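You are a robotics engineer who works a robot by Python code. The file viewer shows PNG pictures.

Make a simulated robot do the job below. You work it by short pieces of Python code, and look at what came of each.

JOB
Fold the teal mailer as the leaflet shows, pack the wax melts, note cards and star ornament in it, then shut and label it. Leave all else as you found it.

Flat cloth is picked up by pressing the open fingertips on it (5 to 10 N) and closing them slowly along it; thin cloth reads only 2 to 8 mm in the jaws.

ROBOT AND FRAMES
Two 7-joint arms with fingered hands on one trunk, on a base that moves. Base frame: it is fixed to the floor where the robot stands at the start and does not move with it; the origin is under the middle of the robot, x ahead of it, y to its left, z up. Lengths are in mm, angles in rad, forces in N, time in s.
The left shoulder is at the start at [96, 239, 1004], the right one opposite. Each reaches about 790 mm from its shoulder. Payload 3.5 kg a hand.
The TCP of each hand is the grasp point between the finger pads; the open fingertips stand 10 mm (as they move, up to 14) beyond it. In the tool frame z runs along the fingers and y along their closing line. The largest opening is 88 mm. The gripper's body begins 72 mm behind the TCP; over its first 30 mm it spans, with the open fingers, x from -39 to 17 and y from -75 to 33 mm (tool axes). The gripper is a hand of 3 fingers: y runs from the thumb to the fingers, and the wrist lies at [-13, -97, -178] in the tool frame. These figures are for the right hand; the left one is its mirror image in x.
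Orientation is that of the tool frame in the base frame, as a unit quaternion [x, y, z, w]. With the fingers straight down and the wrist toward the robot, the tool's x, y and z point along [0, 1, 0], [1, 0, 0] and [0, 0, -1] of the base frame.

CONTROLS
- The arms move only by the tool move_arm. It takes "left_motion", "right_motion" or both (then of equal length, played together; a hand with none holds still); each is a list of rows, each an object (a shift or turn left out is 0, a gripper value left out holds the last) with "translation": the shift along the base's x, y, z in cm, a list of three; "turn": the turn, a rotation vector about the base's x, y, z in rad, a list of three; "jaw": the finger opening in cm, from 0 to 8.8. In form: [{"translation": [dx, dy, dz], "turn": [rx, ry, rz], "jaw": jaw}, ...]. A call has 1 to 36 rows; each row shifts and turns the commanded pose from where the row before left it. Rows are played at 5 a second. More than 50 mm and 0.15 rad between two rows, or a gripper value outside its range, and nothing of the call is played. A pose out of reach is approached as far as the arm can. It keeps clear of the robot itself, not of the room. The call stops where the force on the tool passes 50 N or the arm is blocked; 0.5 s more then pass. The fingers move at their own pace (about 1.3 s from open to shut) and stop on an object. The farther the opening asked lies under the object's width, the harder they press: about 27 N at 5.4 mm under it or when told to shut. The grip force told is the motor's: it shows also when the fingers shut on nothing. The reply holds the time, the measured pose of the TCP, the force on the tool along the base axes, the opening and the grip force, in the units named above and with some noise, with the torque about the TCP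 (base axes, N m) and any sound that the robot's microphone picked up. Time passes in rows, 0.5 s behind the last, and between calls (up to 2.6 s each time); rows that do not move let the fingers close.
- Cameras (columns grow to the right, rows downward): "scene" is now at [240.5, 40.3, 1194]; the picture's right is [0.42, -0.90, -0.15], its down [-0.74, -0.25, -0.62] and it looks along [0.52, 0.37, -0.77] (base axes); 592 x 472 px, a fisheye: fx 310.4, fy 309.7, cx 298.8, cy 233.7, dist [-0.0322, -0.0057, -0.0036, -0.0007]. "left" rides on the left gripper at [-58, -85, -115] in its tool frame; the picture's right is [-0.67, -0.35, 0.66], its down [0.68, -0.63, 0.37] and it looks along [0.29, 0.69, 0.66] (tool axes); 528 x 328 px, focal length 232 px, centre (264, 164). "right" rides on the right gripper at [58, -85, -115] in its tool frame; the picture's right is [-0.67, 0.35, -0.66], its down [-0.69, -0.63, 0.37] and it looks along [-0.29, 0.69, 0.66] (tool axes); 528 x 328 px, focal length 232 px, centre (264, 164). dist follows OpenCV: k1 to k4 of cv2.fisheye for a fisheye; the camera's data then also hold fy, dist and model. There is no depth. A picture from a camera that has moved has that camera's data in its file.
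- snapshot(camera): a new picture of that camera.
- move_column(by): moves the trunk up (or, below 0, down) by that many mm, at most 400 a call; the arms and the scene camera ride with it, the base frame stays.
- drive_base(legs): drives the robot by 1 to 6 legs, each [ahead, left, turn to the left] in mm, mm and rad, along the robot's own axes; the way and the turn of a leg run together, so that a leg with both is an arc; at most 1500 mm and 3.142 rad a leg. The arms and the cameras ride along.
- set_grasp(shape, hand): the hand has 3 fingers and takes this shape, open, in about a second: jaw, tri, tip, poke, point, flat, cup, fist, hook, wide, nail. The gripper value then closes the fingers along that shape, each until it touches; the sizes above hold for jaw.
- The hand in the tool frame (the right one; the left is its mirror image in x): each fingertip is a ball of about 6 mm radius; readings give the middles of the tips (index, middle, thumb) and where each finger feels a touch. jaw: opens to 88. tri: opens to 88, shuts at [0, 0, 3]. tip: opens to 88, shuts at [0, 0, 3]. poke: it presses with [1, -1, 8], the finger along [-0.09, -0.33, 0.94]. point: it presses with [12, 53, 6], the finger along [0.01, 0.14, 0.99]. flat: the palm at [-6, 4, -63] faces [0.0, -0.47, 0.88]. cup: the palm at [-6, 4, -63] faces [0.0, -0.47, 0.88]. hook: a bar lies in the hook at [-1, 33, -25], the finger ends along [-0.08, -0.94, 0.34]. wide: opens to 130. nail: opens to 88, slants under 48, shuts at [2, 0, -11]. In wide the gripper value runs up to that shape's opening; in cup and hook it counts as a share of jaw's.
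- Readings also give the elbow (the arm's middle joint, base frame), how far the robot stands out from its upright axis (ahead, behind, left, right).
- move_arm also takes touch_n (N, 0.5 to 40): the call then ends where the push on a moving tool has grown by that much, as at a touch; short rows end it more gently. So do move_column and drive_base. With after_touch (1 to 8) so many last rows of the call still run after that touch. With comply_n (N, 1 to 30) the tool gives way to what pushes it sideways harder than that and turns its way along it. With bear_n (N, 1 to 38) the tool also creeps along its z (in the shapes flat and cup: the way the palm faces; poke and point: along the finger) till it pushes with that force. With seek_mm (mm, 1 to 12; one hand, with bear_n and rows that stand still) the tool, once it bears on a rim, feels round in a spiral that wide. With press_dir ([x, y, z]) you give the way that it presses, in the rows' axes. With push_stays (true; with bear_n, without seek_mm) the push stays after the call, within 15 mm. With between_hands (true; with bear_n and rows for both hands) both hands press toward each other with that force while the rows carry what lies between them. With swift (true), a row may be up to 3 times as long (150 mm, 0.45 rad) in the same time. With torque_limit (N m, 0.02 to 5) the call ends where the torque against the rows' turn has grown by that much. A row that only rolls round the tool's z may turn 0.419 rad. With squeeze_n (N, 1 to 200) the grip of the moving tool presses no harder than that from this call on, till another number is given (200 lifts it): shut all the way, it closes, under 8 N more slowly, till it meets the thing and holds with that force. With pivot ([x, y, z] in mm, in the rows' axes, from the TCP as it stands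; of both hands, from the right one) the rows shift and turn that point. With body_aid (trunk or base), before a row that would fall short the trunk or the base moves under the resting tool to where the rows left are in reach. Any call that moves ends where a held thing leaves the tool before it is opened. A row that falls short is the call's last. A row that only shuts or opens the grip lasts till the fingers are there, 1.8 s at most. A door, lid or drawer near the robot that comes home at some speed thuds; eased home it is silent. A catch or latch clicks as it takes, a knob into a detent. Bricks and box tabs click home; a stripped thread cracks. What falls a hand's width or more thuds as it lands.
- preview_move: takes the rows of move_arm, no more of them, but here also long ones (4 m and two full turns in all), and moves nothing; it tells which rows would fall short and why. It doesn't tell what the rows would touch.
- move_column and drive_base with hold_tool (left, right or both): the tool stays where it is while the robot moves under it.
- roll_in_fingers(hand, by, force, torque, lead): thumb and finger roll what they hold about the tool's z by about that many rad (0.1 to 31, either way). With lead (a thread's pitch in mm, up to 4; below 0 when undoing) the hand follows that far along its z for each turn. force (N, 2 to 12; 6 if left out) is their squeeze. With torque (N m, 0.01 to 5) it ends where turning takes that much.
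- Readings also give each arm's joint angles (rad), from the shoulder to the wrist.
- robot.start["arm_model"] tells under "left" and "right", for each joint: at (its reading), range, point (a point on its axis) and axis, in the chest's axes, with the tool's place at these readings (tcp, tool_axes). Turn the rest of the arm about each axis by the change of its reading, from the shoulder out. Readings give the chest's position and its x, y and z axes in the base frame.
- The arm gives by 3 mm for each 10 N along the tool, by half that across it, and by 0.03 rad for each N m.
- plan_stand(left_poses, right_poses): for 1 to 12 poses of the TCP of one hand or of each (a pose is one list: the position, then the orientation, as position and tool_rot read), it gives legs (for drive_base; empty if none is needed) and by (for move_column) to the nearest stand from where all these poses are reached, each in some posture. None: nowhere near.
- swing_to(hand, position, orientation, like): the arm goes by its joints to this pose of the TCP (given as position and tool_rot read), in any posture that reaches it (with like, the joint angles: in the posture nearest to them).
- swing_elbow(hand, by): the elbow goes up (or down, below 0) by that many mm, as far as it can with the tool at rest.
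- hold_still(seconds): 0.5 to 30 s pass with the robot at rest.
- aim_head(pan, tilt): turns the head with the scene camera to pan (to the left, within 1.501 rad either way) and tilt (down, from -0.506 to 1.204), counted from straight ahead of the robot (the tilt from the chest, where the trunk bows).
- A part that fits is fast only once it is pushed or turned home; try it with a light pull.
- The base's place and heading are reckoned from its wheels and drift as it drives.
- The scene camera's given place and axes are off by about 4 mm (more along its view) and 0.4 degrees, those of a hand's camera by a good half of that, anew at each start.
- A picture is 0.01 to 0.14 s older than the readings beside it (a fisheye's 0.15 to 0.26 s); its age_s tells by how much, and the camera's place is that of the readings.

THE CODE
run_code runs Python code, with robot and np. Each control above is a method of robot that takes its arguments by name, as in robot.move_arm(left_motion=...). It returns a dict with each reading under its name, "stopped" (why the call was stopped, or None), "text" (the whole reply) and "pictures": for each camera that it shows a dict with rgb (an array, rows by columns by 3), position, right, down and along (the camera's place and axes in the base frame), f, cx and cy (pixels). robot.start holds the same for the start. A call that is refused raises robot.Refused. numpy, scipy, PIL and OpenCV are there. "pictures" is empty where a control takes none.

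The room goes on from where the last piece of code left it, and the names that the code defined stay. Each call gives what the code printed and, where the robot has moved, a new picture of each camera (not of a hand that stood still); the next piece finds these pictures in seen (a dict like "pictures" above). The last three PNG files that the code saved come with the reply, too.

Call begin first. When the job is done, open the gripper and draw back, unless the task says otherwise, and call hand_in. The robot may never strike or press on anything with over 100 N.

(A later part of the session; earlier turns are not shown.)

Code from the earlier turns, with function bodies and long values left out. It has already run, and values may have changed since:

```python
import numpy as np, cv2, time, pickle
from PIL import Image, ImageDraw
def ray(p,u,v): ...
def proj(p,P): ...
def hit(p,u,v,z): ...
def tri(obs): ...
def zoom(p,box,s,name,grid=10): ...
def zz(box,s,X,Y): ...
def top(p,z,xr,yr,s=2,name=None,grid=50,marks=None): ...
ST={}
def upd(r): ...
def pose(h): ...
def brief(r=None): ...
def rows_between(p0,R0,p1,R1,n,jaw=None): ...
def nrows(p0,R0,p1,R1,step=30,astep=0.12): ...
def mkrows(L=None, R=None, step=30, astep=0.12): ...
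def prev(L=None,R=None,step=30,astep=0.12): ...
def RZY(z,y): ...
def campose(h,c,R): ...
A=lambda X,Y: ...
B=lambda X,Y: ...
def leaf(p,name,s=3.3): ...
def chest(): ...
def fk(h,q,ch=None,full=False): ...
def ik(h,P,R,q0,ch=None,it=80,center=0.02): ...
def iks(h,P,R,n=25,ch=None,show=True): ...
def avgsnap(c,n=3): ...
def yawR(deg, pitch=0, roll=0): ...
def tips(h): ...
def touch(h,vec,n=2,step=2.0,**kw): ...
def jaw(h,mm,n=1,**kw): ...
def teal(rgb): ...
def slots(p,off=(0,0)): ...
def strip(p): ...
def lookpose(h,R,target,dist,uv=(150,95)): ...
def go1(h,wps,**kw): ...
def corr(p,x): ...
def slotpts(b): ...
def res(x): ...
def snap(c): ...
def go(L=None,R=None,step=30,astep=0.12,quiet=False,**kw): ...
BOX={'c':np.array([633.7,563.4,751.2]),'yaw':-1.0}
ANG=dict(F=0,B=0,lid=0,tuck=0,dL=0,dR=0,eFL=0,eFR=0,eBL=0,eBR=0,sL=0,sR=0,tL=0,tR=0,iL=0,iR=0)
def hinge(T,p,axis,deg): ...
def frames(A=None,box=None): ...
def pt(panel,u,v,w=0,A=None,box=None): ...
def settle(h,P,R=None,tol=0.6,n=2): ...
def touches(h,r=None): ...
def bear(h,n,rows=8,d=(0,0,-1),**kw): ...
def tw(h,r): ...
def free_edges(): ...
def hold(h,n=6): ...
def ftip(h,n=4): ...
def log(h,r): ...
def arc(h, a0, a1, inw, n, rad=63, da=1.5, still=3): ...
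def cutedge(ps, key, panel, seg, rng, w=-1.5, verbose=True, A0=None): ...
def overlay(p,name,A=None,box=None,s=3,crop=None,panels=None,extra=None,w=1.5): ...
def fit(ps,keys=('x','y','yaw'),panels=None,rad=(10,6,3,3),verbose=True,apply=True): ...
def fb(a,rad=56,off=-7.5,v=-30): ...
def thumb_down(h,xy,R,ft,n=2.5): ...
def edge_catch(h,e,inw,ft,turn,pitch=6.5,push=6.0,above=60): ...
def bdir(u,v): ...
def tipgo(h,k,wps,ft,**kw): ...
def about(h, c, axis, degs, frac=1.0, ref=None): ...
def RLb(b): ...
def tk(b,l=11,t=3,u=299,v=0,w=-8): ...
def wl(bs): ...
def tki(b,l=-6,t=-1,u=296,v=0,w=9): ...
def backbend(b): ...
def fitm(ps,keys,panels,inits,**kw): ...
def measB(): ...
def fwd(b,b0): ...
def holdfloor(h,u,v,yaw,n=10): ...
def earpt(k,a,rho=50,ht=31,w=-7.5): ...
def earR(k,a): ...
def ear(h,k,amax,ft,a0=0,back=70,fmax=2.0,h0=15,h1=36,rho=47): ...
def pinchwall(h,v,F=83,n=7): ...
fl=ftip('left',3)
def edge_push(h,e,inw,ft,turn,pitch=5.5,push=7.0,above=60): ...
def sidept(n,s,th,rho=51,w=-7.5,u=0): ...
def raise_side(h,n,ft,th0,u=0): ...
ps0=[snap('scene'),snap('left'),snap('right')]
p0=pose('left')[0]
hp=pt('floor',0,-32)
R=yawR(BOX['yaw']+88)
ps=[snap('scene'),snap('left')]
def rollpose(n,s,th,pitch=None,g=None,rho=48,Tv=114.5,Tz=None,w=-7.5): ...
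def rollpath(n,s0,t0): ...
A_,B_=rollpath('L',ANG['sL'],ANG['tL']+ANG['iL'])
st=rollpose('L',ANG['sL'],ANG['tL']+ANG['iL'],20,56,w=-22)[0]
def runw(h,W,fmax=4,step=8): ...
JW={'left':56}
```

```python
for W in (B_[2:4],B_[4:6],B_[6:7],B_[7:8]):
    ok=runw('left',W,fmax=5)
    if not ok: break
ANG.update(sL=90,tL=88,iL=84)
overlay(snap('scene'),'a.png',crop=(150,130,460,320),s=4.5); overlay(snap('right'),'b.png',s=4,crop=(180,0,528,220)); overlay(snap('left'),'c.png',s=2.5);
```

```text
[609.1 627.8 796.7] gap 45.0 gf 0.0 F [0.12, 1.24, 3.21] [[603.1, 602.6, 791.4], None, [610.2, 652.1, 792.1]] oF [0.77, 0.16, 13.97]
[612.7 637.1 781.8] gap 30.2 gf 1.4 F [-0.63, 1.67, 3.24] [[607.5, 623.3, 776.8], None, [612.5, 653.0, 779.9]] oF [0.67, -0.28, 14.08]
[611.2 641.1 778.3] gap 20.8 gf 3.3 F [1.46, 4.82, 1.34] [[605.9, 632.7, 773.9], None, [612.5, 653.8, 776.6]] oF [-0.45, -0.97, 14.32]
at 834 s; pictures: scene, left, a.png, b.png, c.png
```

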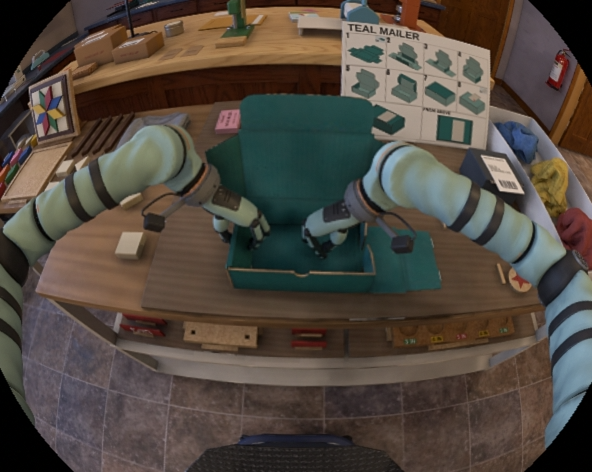

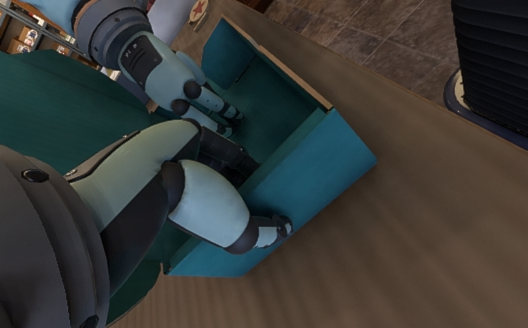

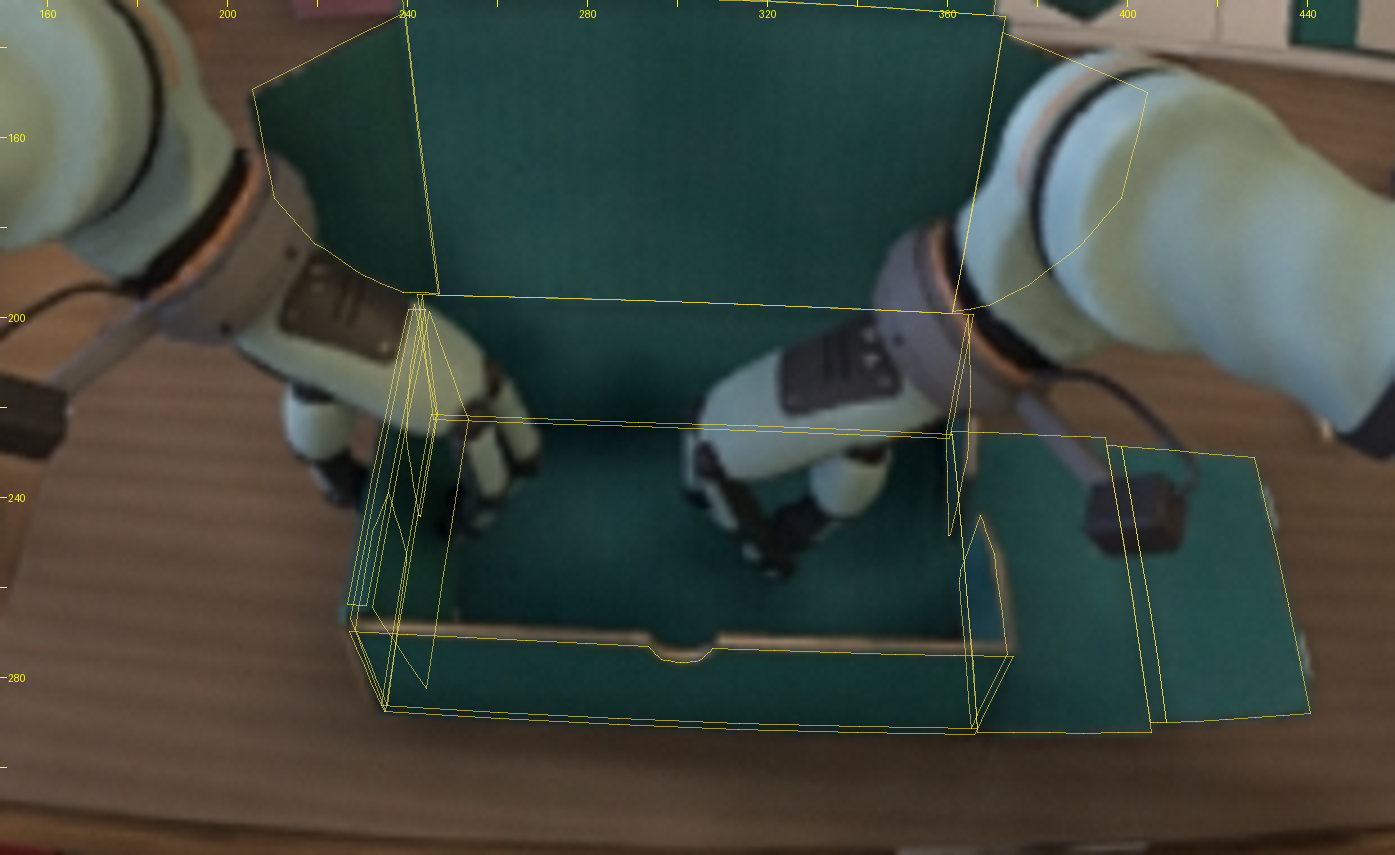

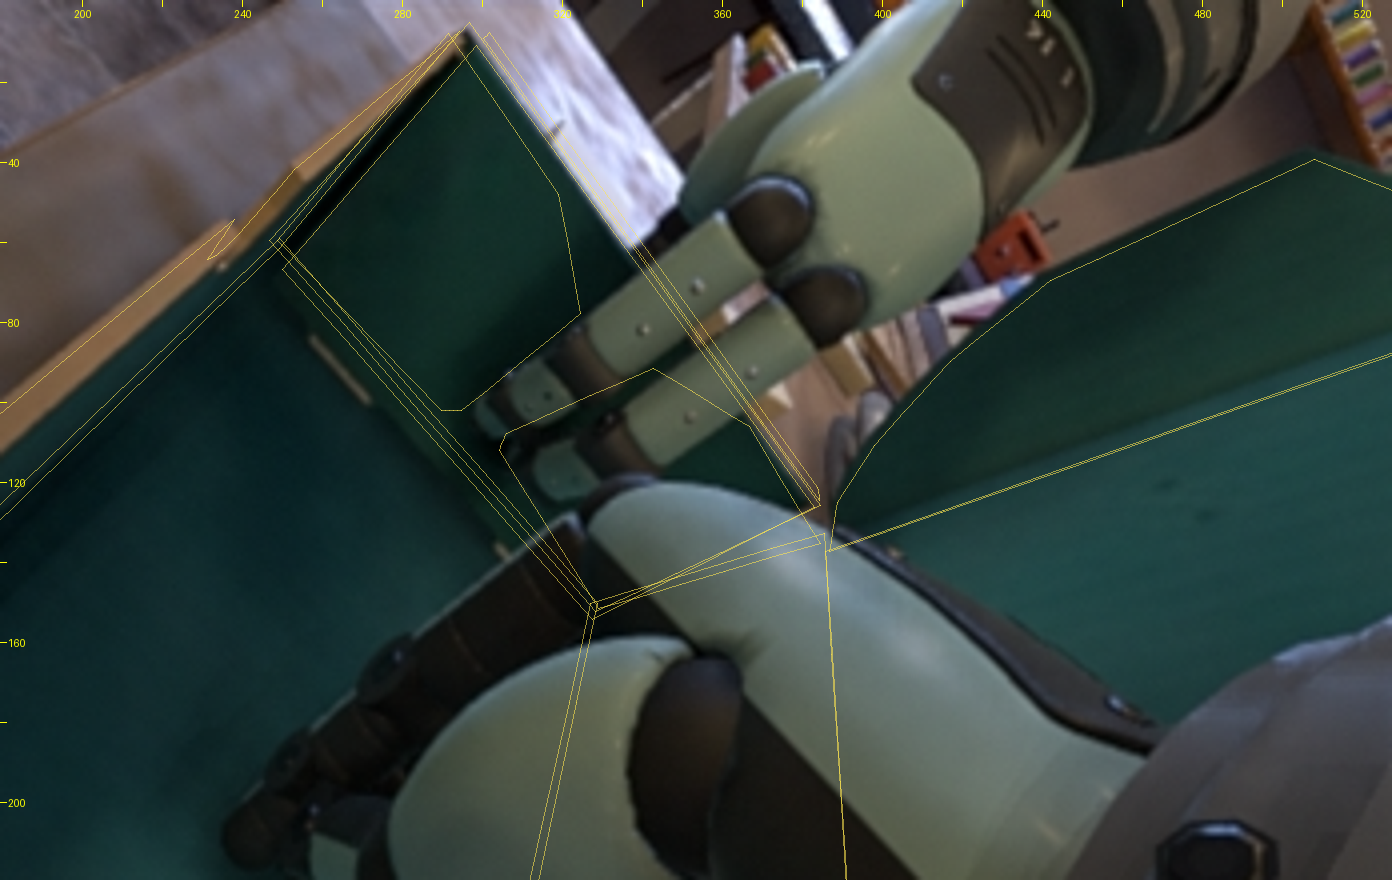

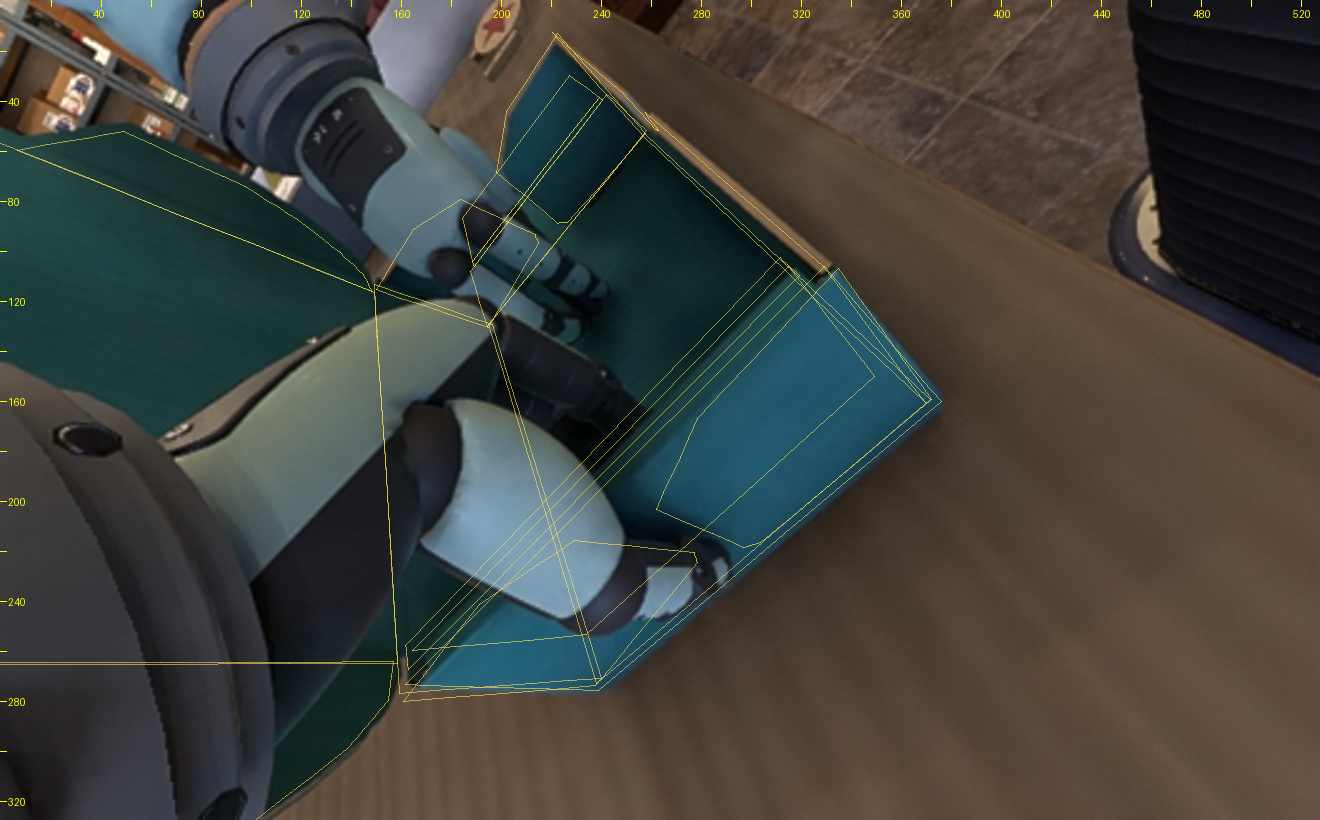

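```python
Rw=yawR(BOX['yaw']-90,-2)
def wallpt(v,z,u=0):
    p=pt('floor',u,v); p[2]=z; return p
for g,v in ((17,101.0),(13,103),(9,104.5)):
    r=go(L=[(wallpt(v,776),Rw,g)],quiet=True); print([l for l in r['text'].split('\n') if 'sound' in l or 'click' in l or 'hear' in l])
    r=upd(robot.hold_still(seconds=0.7)); brief(r); print(tw('left',r))
zoom(snap('right'),(200,0,450,180),5.5,'b.png');
```

```text
[]
t=835.5 stop=None
 L p=[612.3 643.  778.2] z=[ 0.    0.03 -1.  ] y=[-0.04 -1.   -0.03] F=[-0.4  1.9  5.4] gap=18.2 gf=5.8
 R p=[607.7 512.8 759.9] z=[ 0.  0. -1.] y=[0.07 1.   0.  ] F=[ 0.5 -0.7 13.7] gap=0.0 gf=27.0
  | left_mean force: [0.07, 1.46, 5.0]
  | left_touch: [[-5.3, 8.7, 3.5], [8.9, 7.7, 4.0], [0.2, -11.5, 2.1]]
  | right_mean force: [1.02, 0.25, 14.1]
  | right_still pressing with: 14
[[606.6, 634.6, 774.5], [620.9, 635.0, 774.0], [613.0, 654.5, 776.4]]
[]
t=837.0 stop=None
 L p=[610.1 644.4 778.9] z=[ 0.    0.03 -1.  ] y=[-0.04 -1.   -0.03] F=[-1.2 -3.3  8. ] gap=17.1 gf=11.8
 R p=[607.6 512.7 759.9] z=[ 0.    0.01 -1.  ] y=[0.07 1.   0.01] F=[ 1.5  1.3 14. ] gap=0.0 gf=26.5
  | left_mean force: [-0.18, -3.23, 8.05]
  | left_touch: [[-5.2, 8.5, 4.6], [9.0, 9.6, 2.7], [0.6, -9.9, 1.5]]
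  | right_mean force: [1.84, 1.65, 13.82]
  | right_still pressing with: 14
[[604.6, 636.2, 774.0], [618.8, 634.6, 775.9], [611.1, 654.3, 777.7]]
[]
t=838.4 stop=None
 L p=[611.9 644.8 778.1] z=[-0.    0.03 -1.  ] y=[-0.04 -1.   -0.03] F=[-4.5 -6.8 11.8] gap=16.8 gf=11.9
 R p=[607.5 512.6 759.9] z=[ 0.    0.01 -1.  ] y=[0.07 1.   0.01] F=[ 4.9  3.5 12.8] gap=0.0 gf=27.0
  | left_mean force: [-3.73, -7.68, 13.31]
  | left_touch: [[-3.8, 9.9, 4.1], [8.9, 10.5, 3.1], [-0.5, -9.0, 2.2]]
  | right_mean force: [4.33, 3.28, 12.91]
  | right_still pressing with: 14
[[607.7, 635.2, 773.7], [620.4, 634.1, 774.6], [611.7, 653.9, 776.2]]
at 838 s; pictures: scene, left, b.png
```

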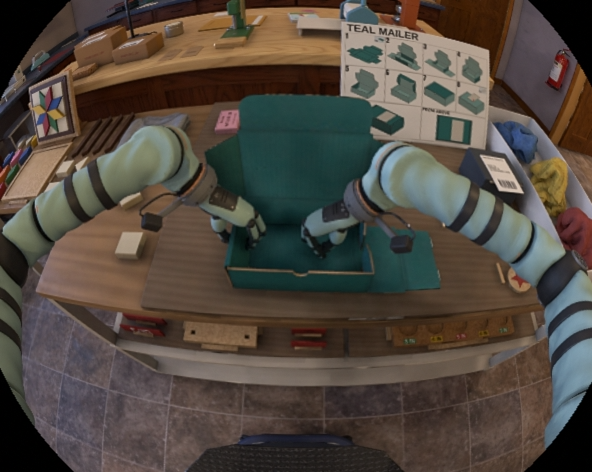

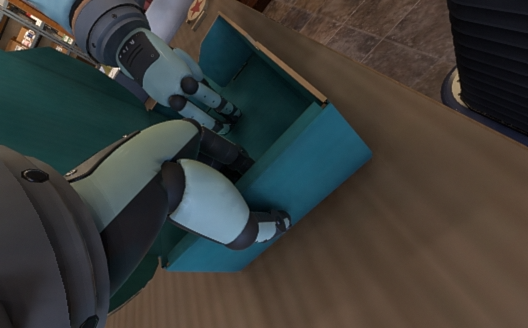

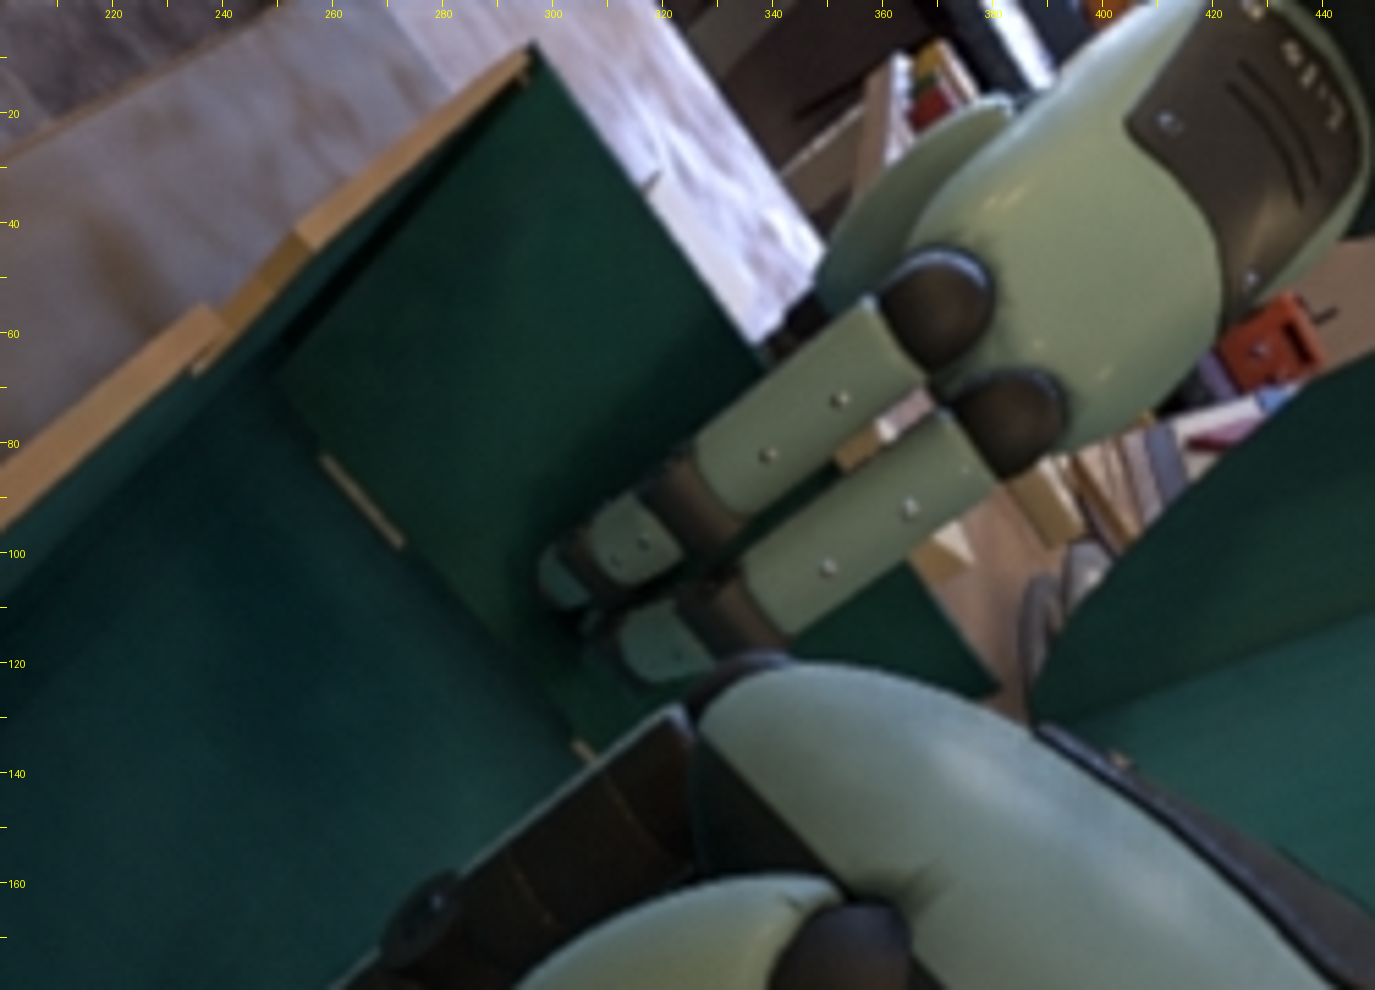

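```python
def rel(h,d,n=1,still=3,jawmm=None,**kw):
    row={'translation':(np.array(d,float)/10/n).tolist()}
    if jawmm is not None: row['jaw']=jawmm/10
    r=upd(robot.move_arm(**{h+'_motion':[row]*n+[{}]*still},**kw)); o='left' if h=='right' else 'right'
    ex=[l for l in r['text'].split('\n') if any(w in l for w in ('sound','click','hear','thud','stopped','left the','reach'))]
    print(pose(h)[0],'gap',r[h+'_finger_gap'],'gf',r[h+'_gripper_force'],'F',r.get(h+'_mean force'),'oF',r.get(o+'_mean force'),ex)
    return r
rel('left',[-1,-1.5,2],2)
rel('left',[0,0,1.5],2)
rel('left',[0,0,1.5],2)
zoom(snap('right'),(200,0,450,180),5.5,'b.png');
```

```text
[612.  644.3 778.1] gap 16.6 gf 11.6 F [-3.23, -5.36, 11.27] oF [3.47, 2.49, 12.99] []
[612.  644.6 778.4] gap 15.8 gf 12.1 F [-3.11, -3.58, 6.84] oF [2.84, 2.14, 13.25] []
[610.7 645.5 777.4] gap 15.4 gf 11.8 F [-1.63, -3.86, 2.17] oF [1.79, 1.71, 13.47] []
at 842 s; pictures: scene, b.png
```

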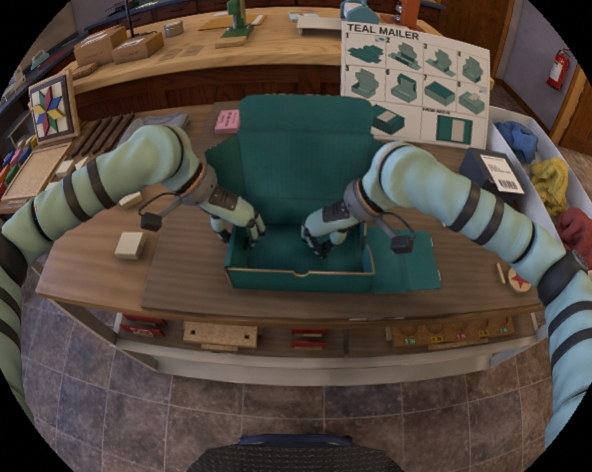

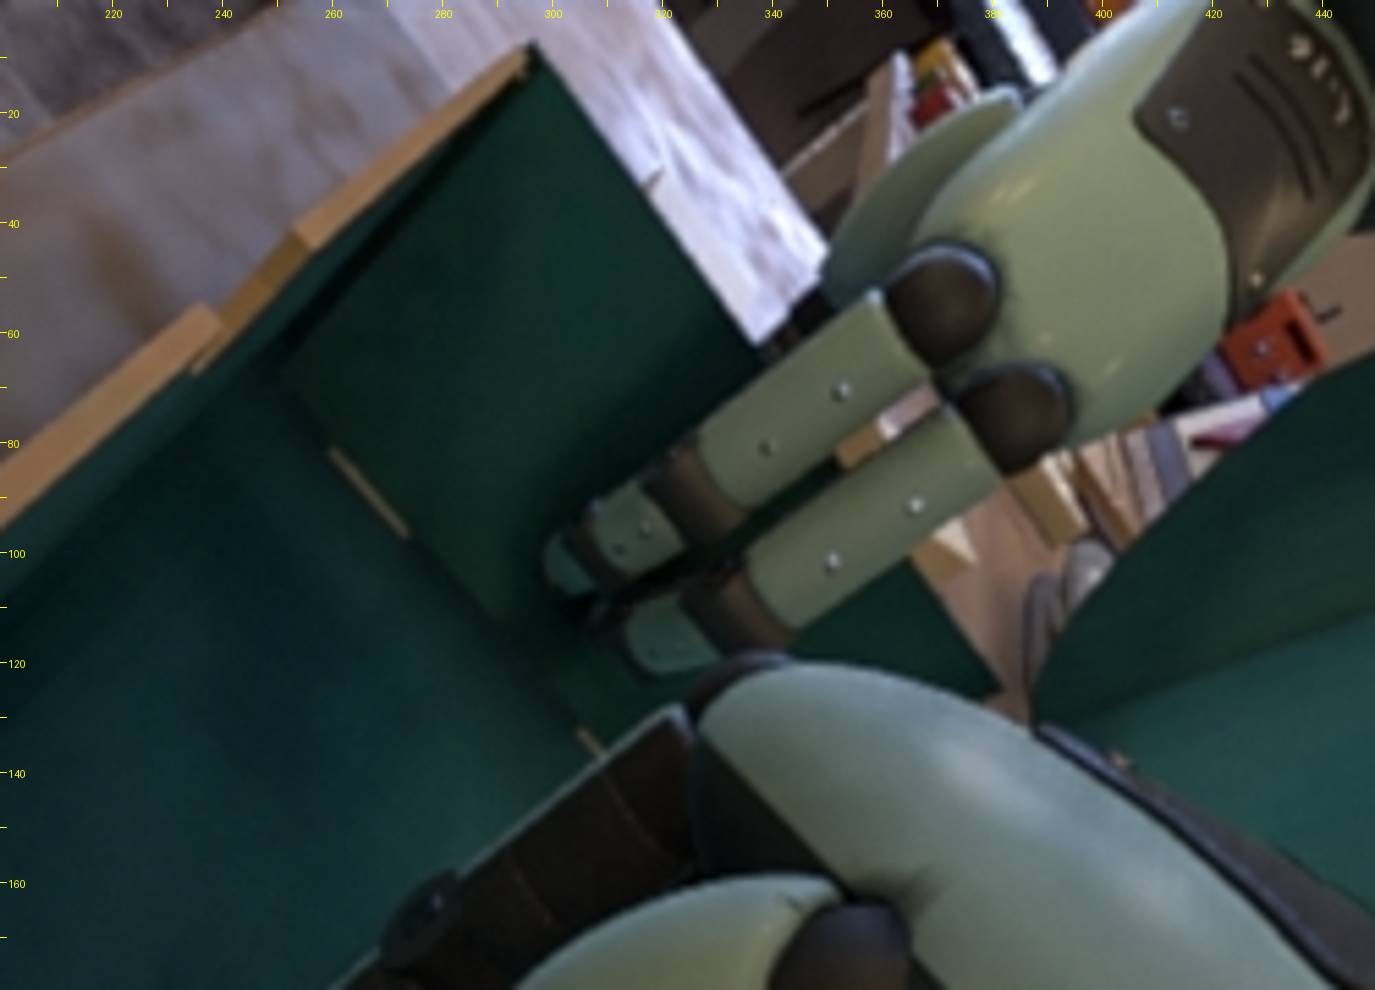

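```python
rel('left',[-0.5,0,1.5],2)
rel('left',[0,0,0.5],1,jawmm=0,squeeze_n=20)
rel('left',[0,0.5,0.5],1)
zoom(snap('right'),(200,0,450,180),5.5,'b.png');
```

```text
[610.6 645.8 777.6] gap 15.1 gf 12.0 F [-1.18, -3.02, 0.0] oF [1.13, 0.95, 13.64] []
[611.9 647.9 777.9] gap 9.8 gf 19.8 F [-3.06, -0.23, -0.06] oF [1.95, 0.31, 13.64] []
[613.6 647.  778.4] gap 7.3 gf 19.9 F [0.09, -2.02, 0.37] oF [0.67, 0.89, 14.79] []
at 845 s; pictures: scene, left, b.png
```

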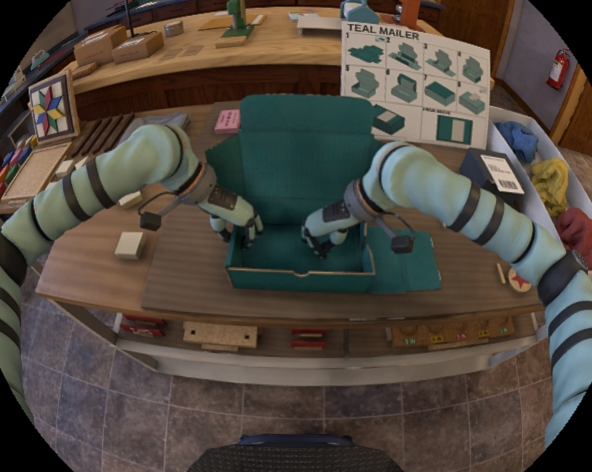

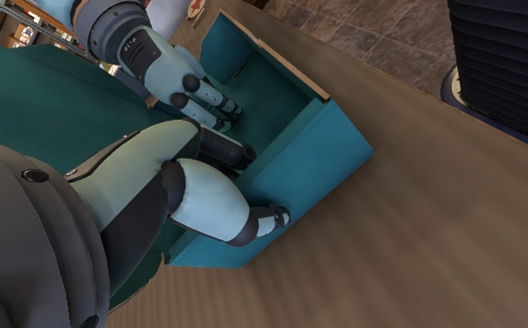

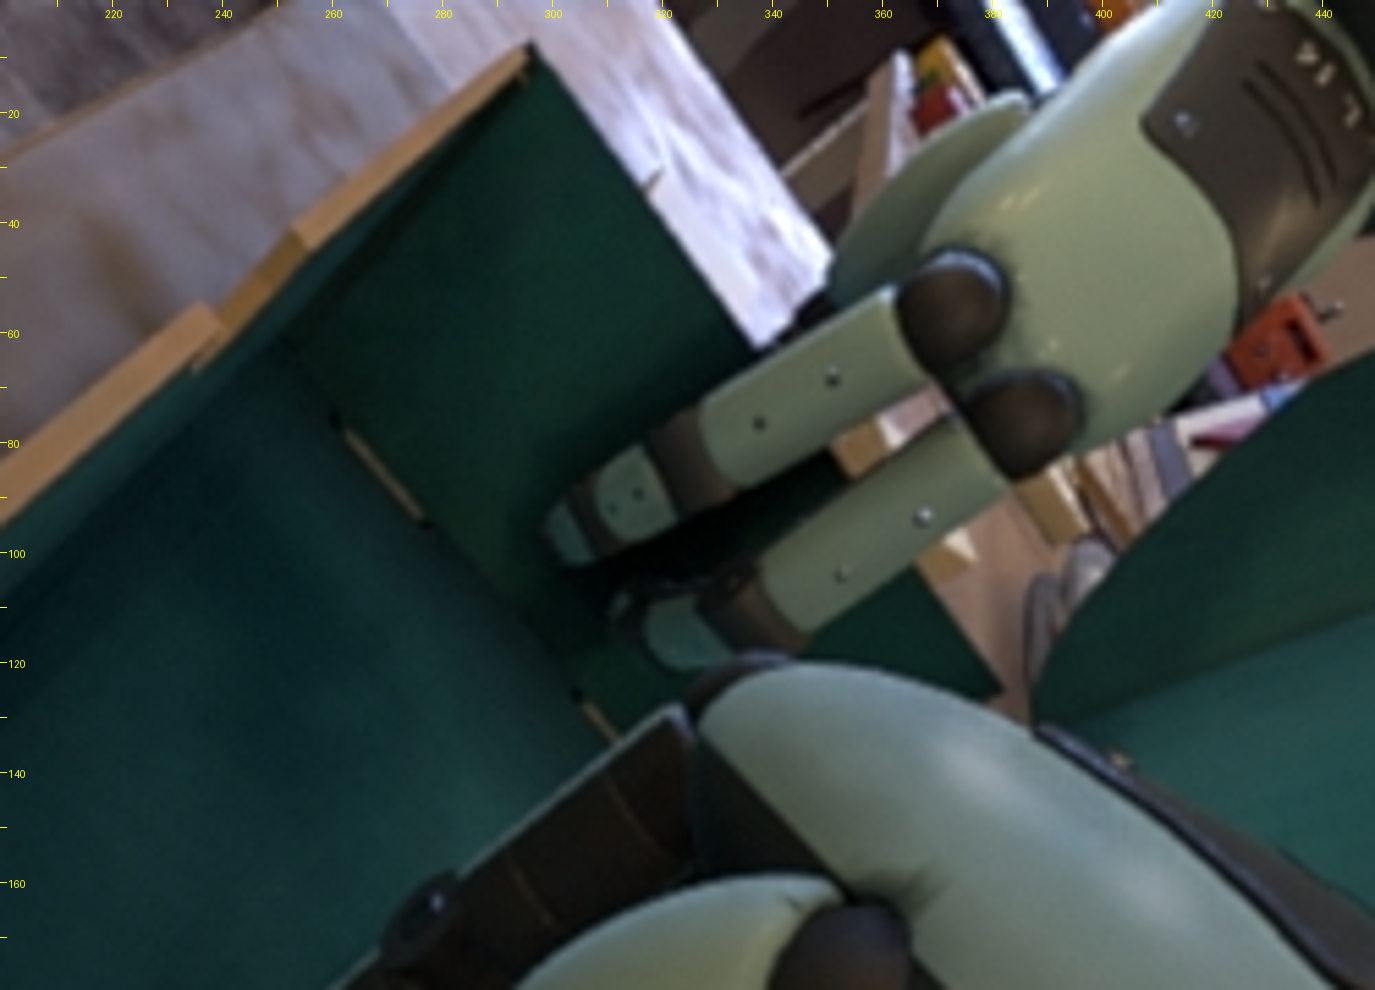

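```python
def extra(r):
    known=('t:','left_position','left_tool_rot','left_wrist_force','left_moment','left_finger_gap','left_gripper_force','left_shape','left_fingertips','left_joint','left_elbow','right_position','right_tool_rot','right_wrist_force','right_moment','right_finger_gap','right_gripper_force','right_shape','right_fingertips','right_joint','right_elbow','trunk travel','robot x','stands out','chest ','head pan','left_mean','right_mean','left_touch','right_touch','left_still','right_still','left joints allow','right joints allow')
    return [l for l in r.get('text','').split('\n') if l.strip() and not l.startswith(known)]
def upd(r):
    for k,v in r.items():
        if k!='pictures': ST[k]=v
    ex=[l for l in extra(r) if 'force on the tool changed' not in l]
    if ex: print('  >>',ex)
    return r
r=rel('left',[0,0,0],1,jawmm=0,squeeze_n=200); print(r.keys())
r=rel('left',[0,0,-2],2)
r=rel('left',[0,0.7,0],1)
zoom(snap('right'),(230,40,350,150),10,'b.png');
```

```text
[612.9 647.2 778.5] gap 5.9 gf 27.5 F [-0.36, -1.86, -0.29] oF [1.1, 1.32, 14.01] []
dict_keys(['stopped', 'text', 't', 'left_position', 'left_tool_rot', 'left_wrist_force', 'left_mean force', 'left_moment', 'left_finger_gap', 'left_gripper_force', 'left_shape', 'left_fingertips', 'left_touch', 'left_joint angles', 'left_elbow', 'right_position', 'right_tool_rot', 'right_wrist_force', 'right_mean force', 'right_still pressing with', 'right_moment', 'right_finger_gap', 'right_gripper_force', 'right_shape', 'right_fingertips', 'right_joint angles', 'right_elbow', "left joints allow a turn about the tool's z of", 'trunk travel left (down, up)', 'robot x, y, heading', 'stands out', 'chest position', 'chest axes', 'head pan, tilt', 'pictures'])
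[612.6 647.2 778.2] gap 5.8 gf 27.4 F [-3.27, -1.65, 1.2] oF [1.93, 1.49, 13.81] []
[612.8 647.3 778.1] gap 6.1 gf 26.8 F [-2.26, -3.14, 2.22] oF [1.82, 1.84, 14.07] []
at 848 s; pictures: scene, b.png
```

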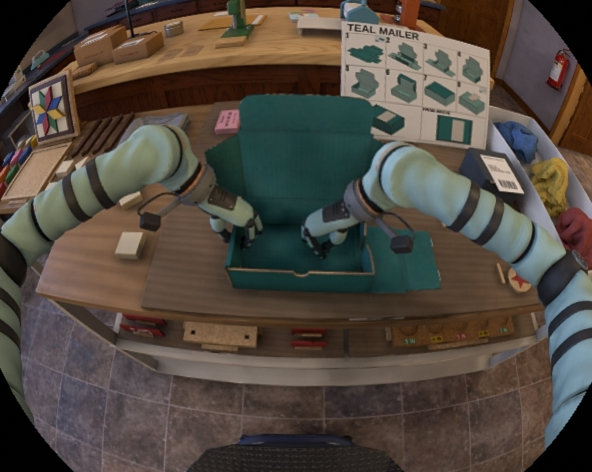

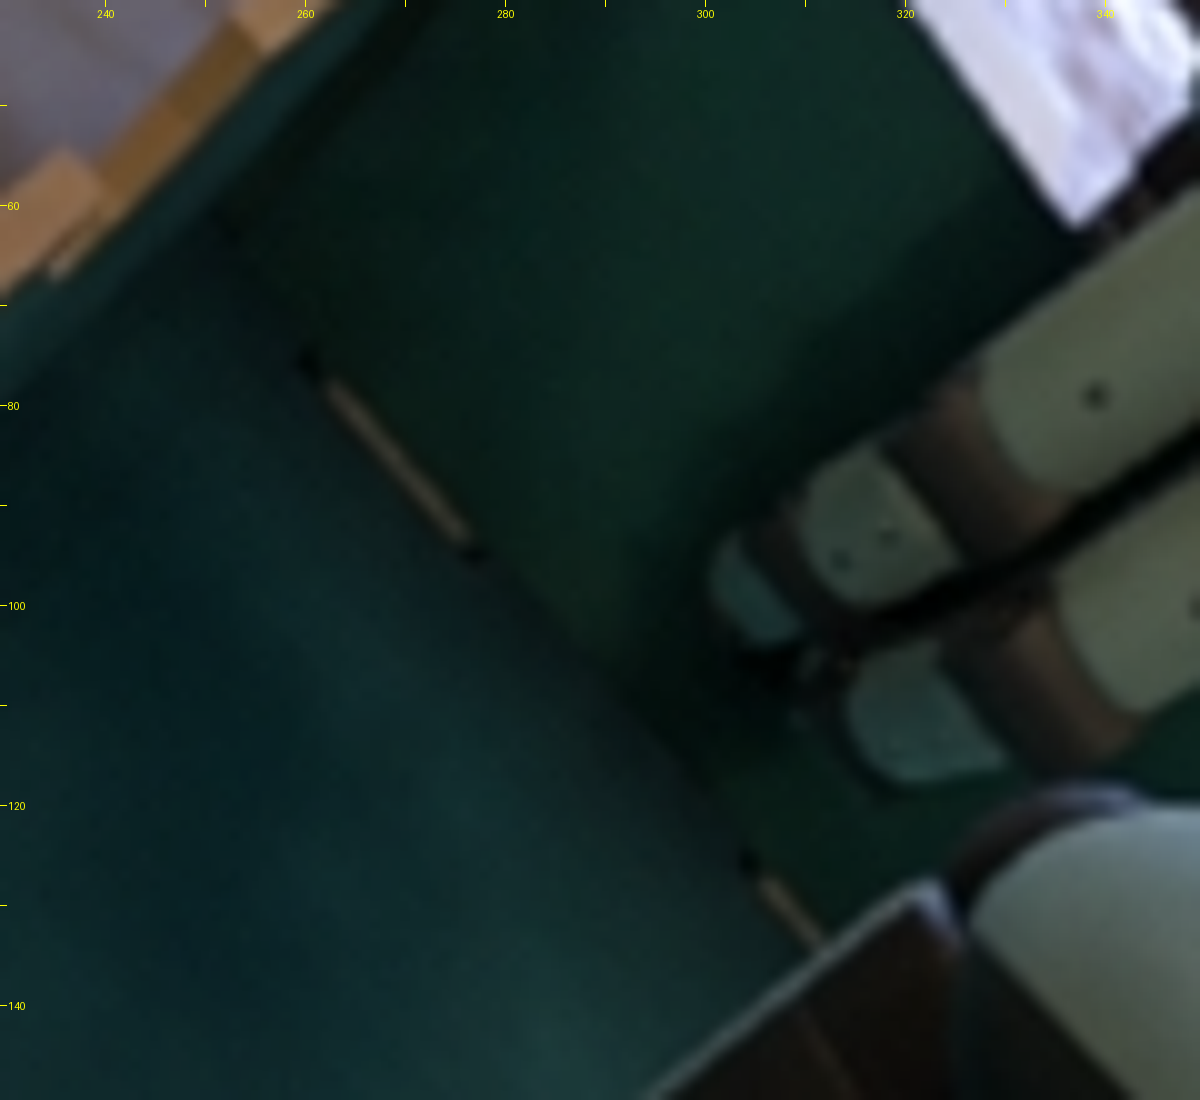

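```python
for c in ['scene','left','right']:
    p=snap(c); Image.fromarray(p['rgb']).resize((p['rgb'].shape[1]*2,p['rgb'].shape[0]*2),Image.LANCZOS).save(f'{c}.png')
```

```text
at 848 s; pictures: scene.png, left.png, right.png
```

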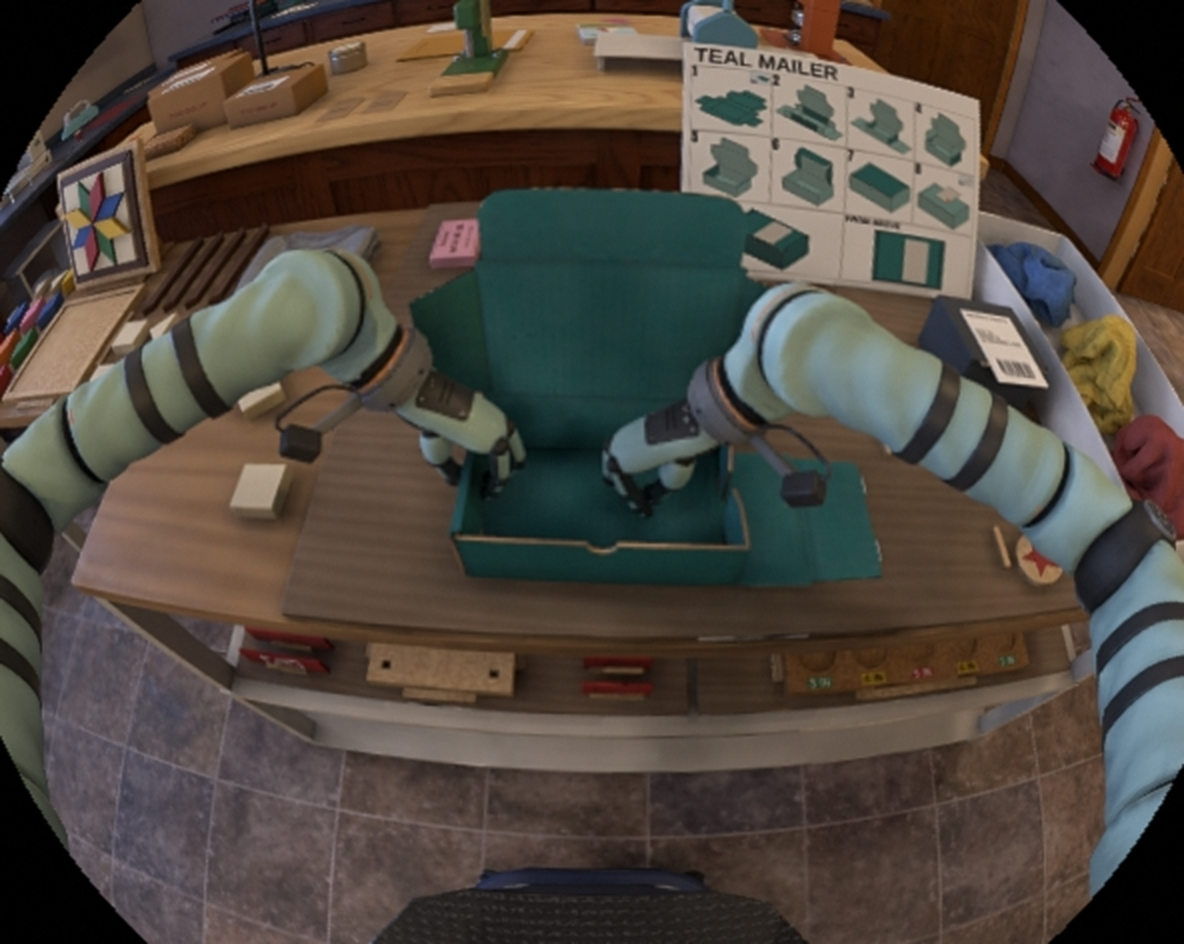

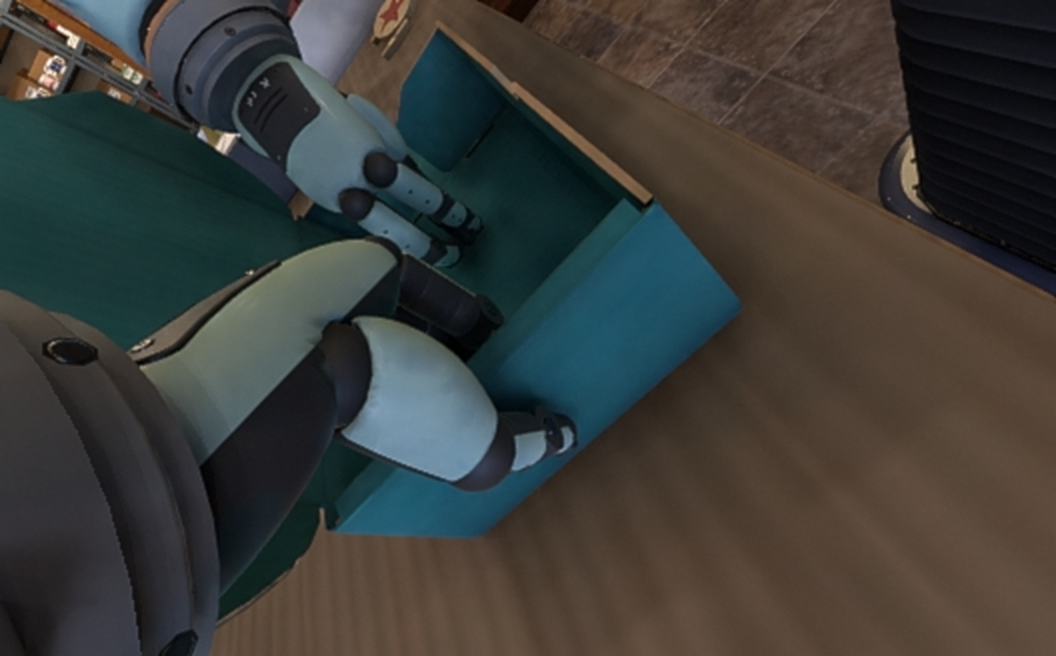

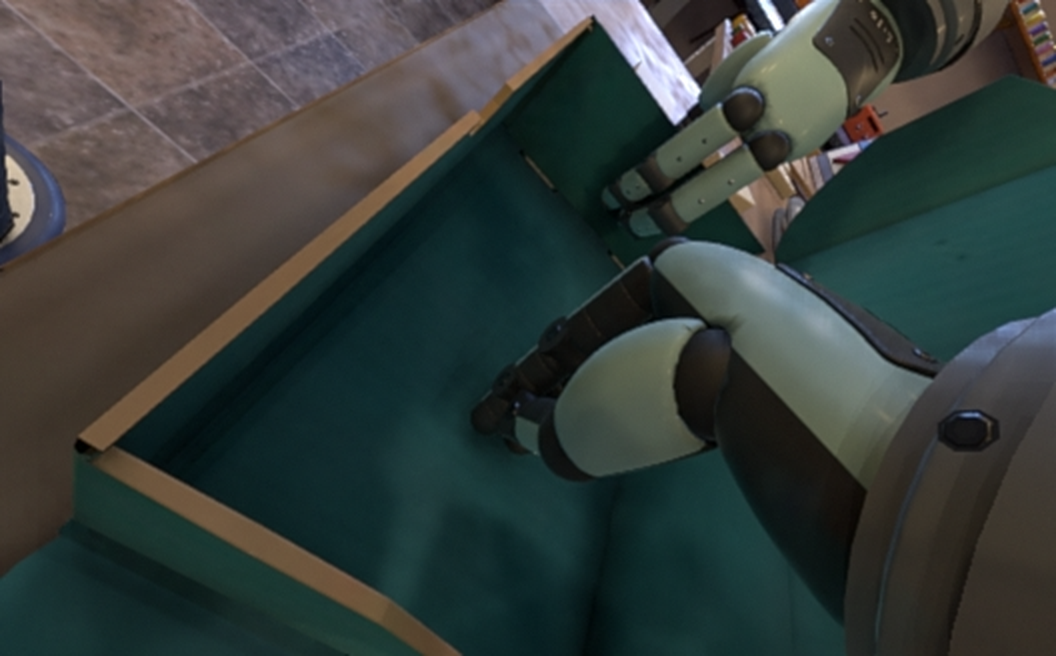

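```python
p0=avgsnap('right'); zoom(p0,(230,0,400,150),6,'a.png')
for g in (8,12,17,24):
    r=jaw('left',g,2); r=upd(robot.hold_still(seconds=0.5)); print(g,r['left_finger_gap'],r['left_gripper_force'],r['left_mean force'],tw('left',r))
p1=avgsnap('right'); zoom(p1,(230,0,400,150),6,'b.png')
```

```text
8 10.1 11.5 [-0.52, -0.05, -0.05] [[607.1, 645.2, 775.9], [620.7, 644.7, 776.3], [611.9, 653.6, 776.9]]
12 11.7 0.2 [-0.15, 0.42, 0.22] [[606.9, 644.4, 775.4], None, [611.5, 654.5, 777.0]]
17 16.9 0.1 [-0.19, 0.16, 0.01] None
24 23.7 0.1 [-0.2, 0.4, -0.04] None
at 854 s; pictures: scene, left, a.png, b.png
```

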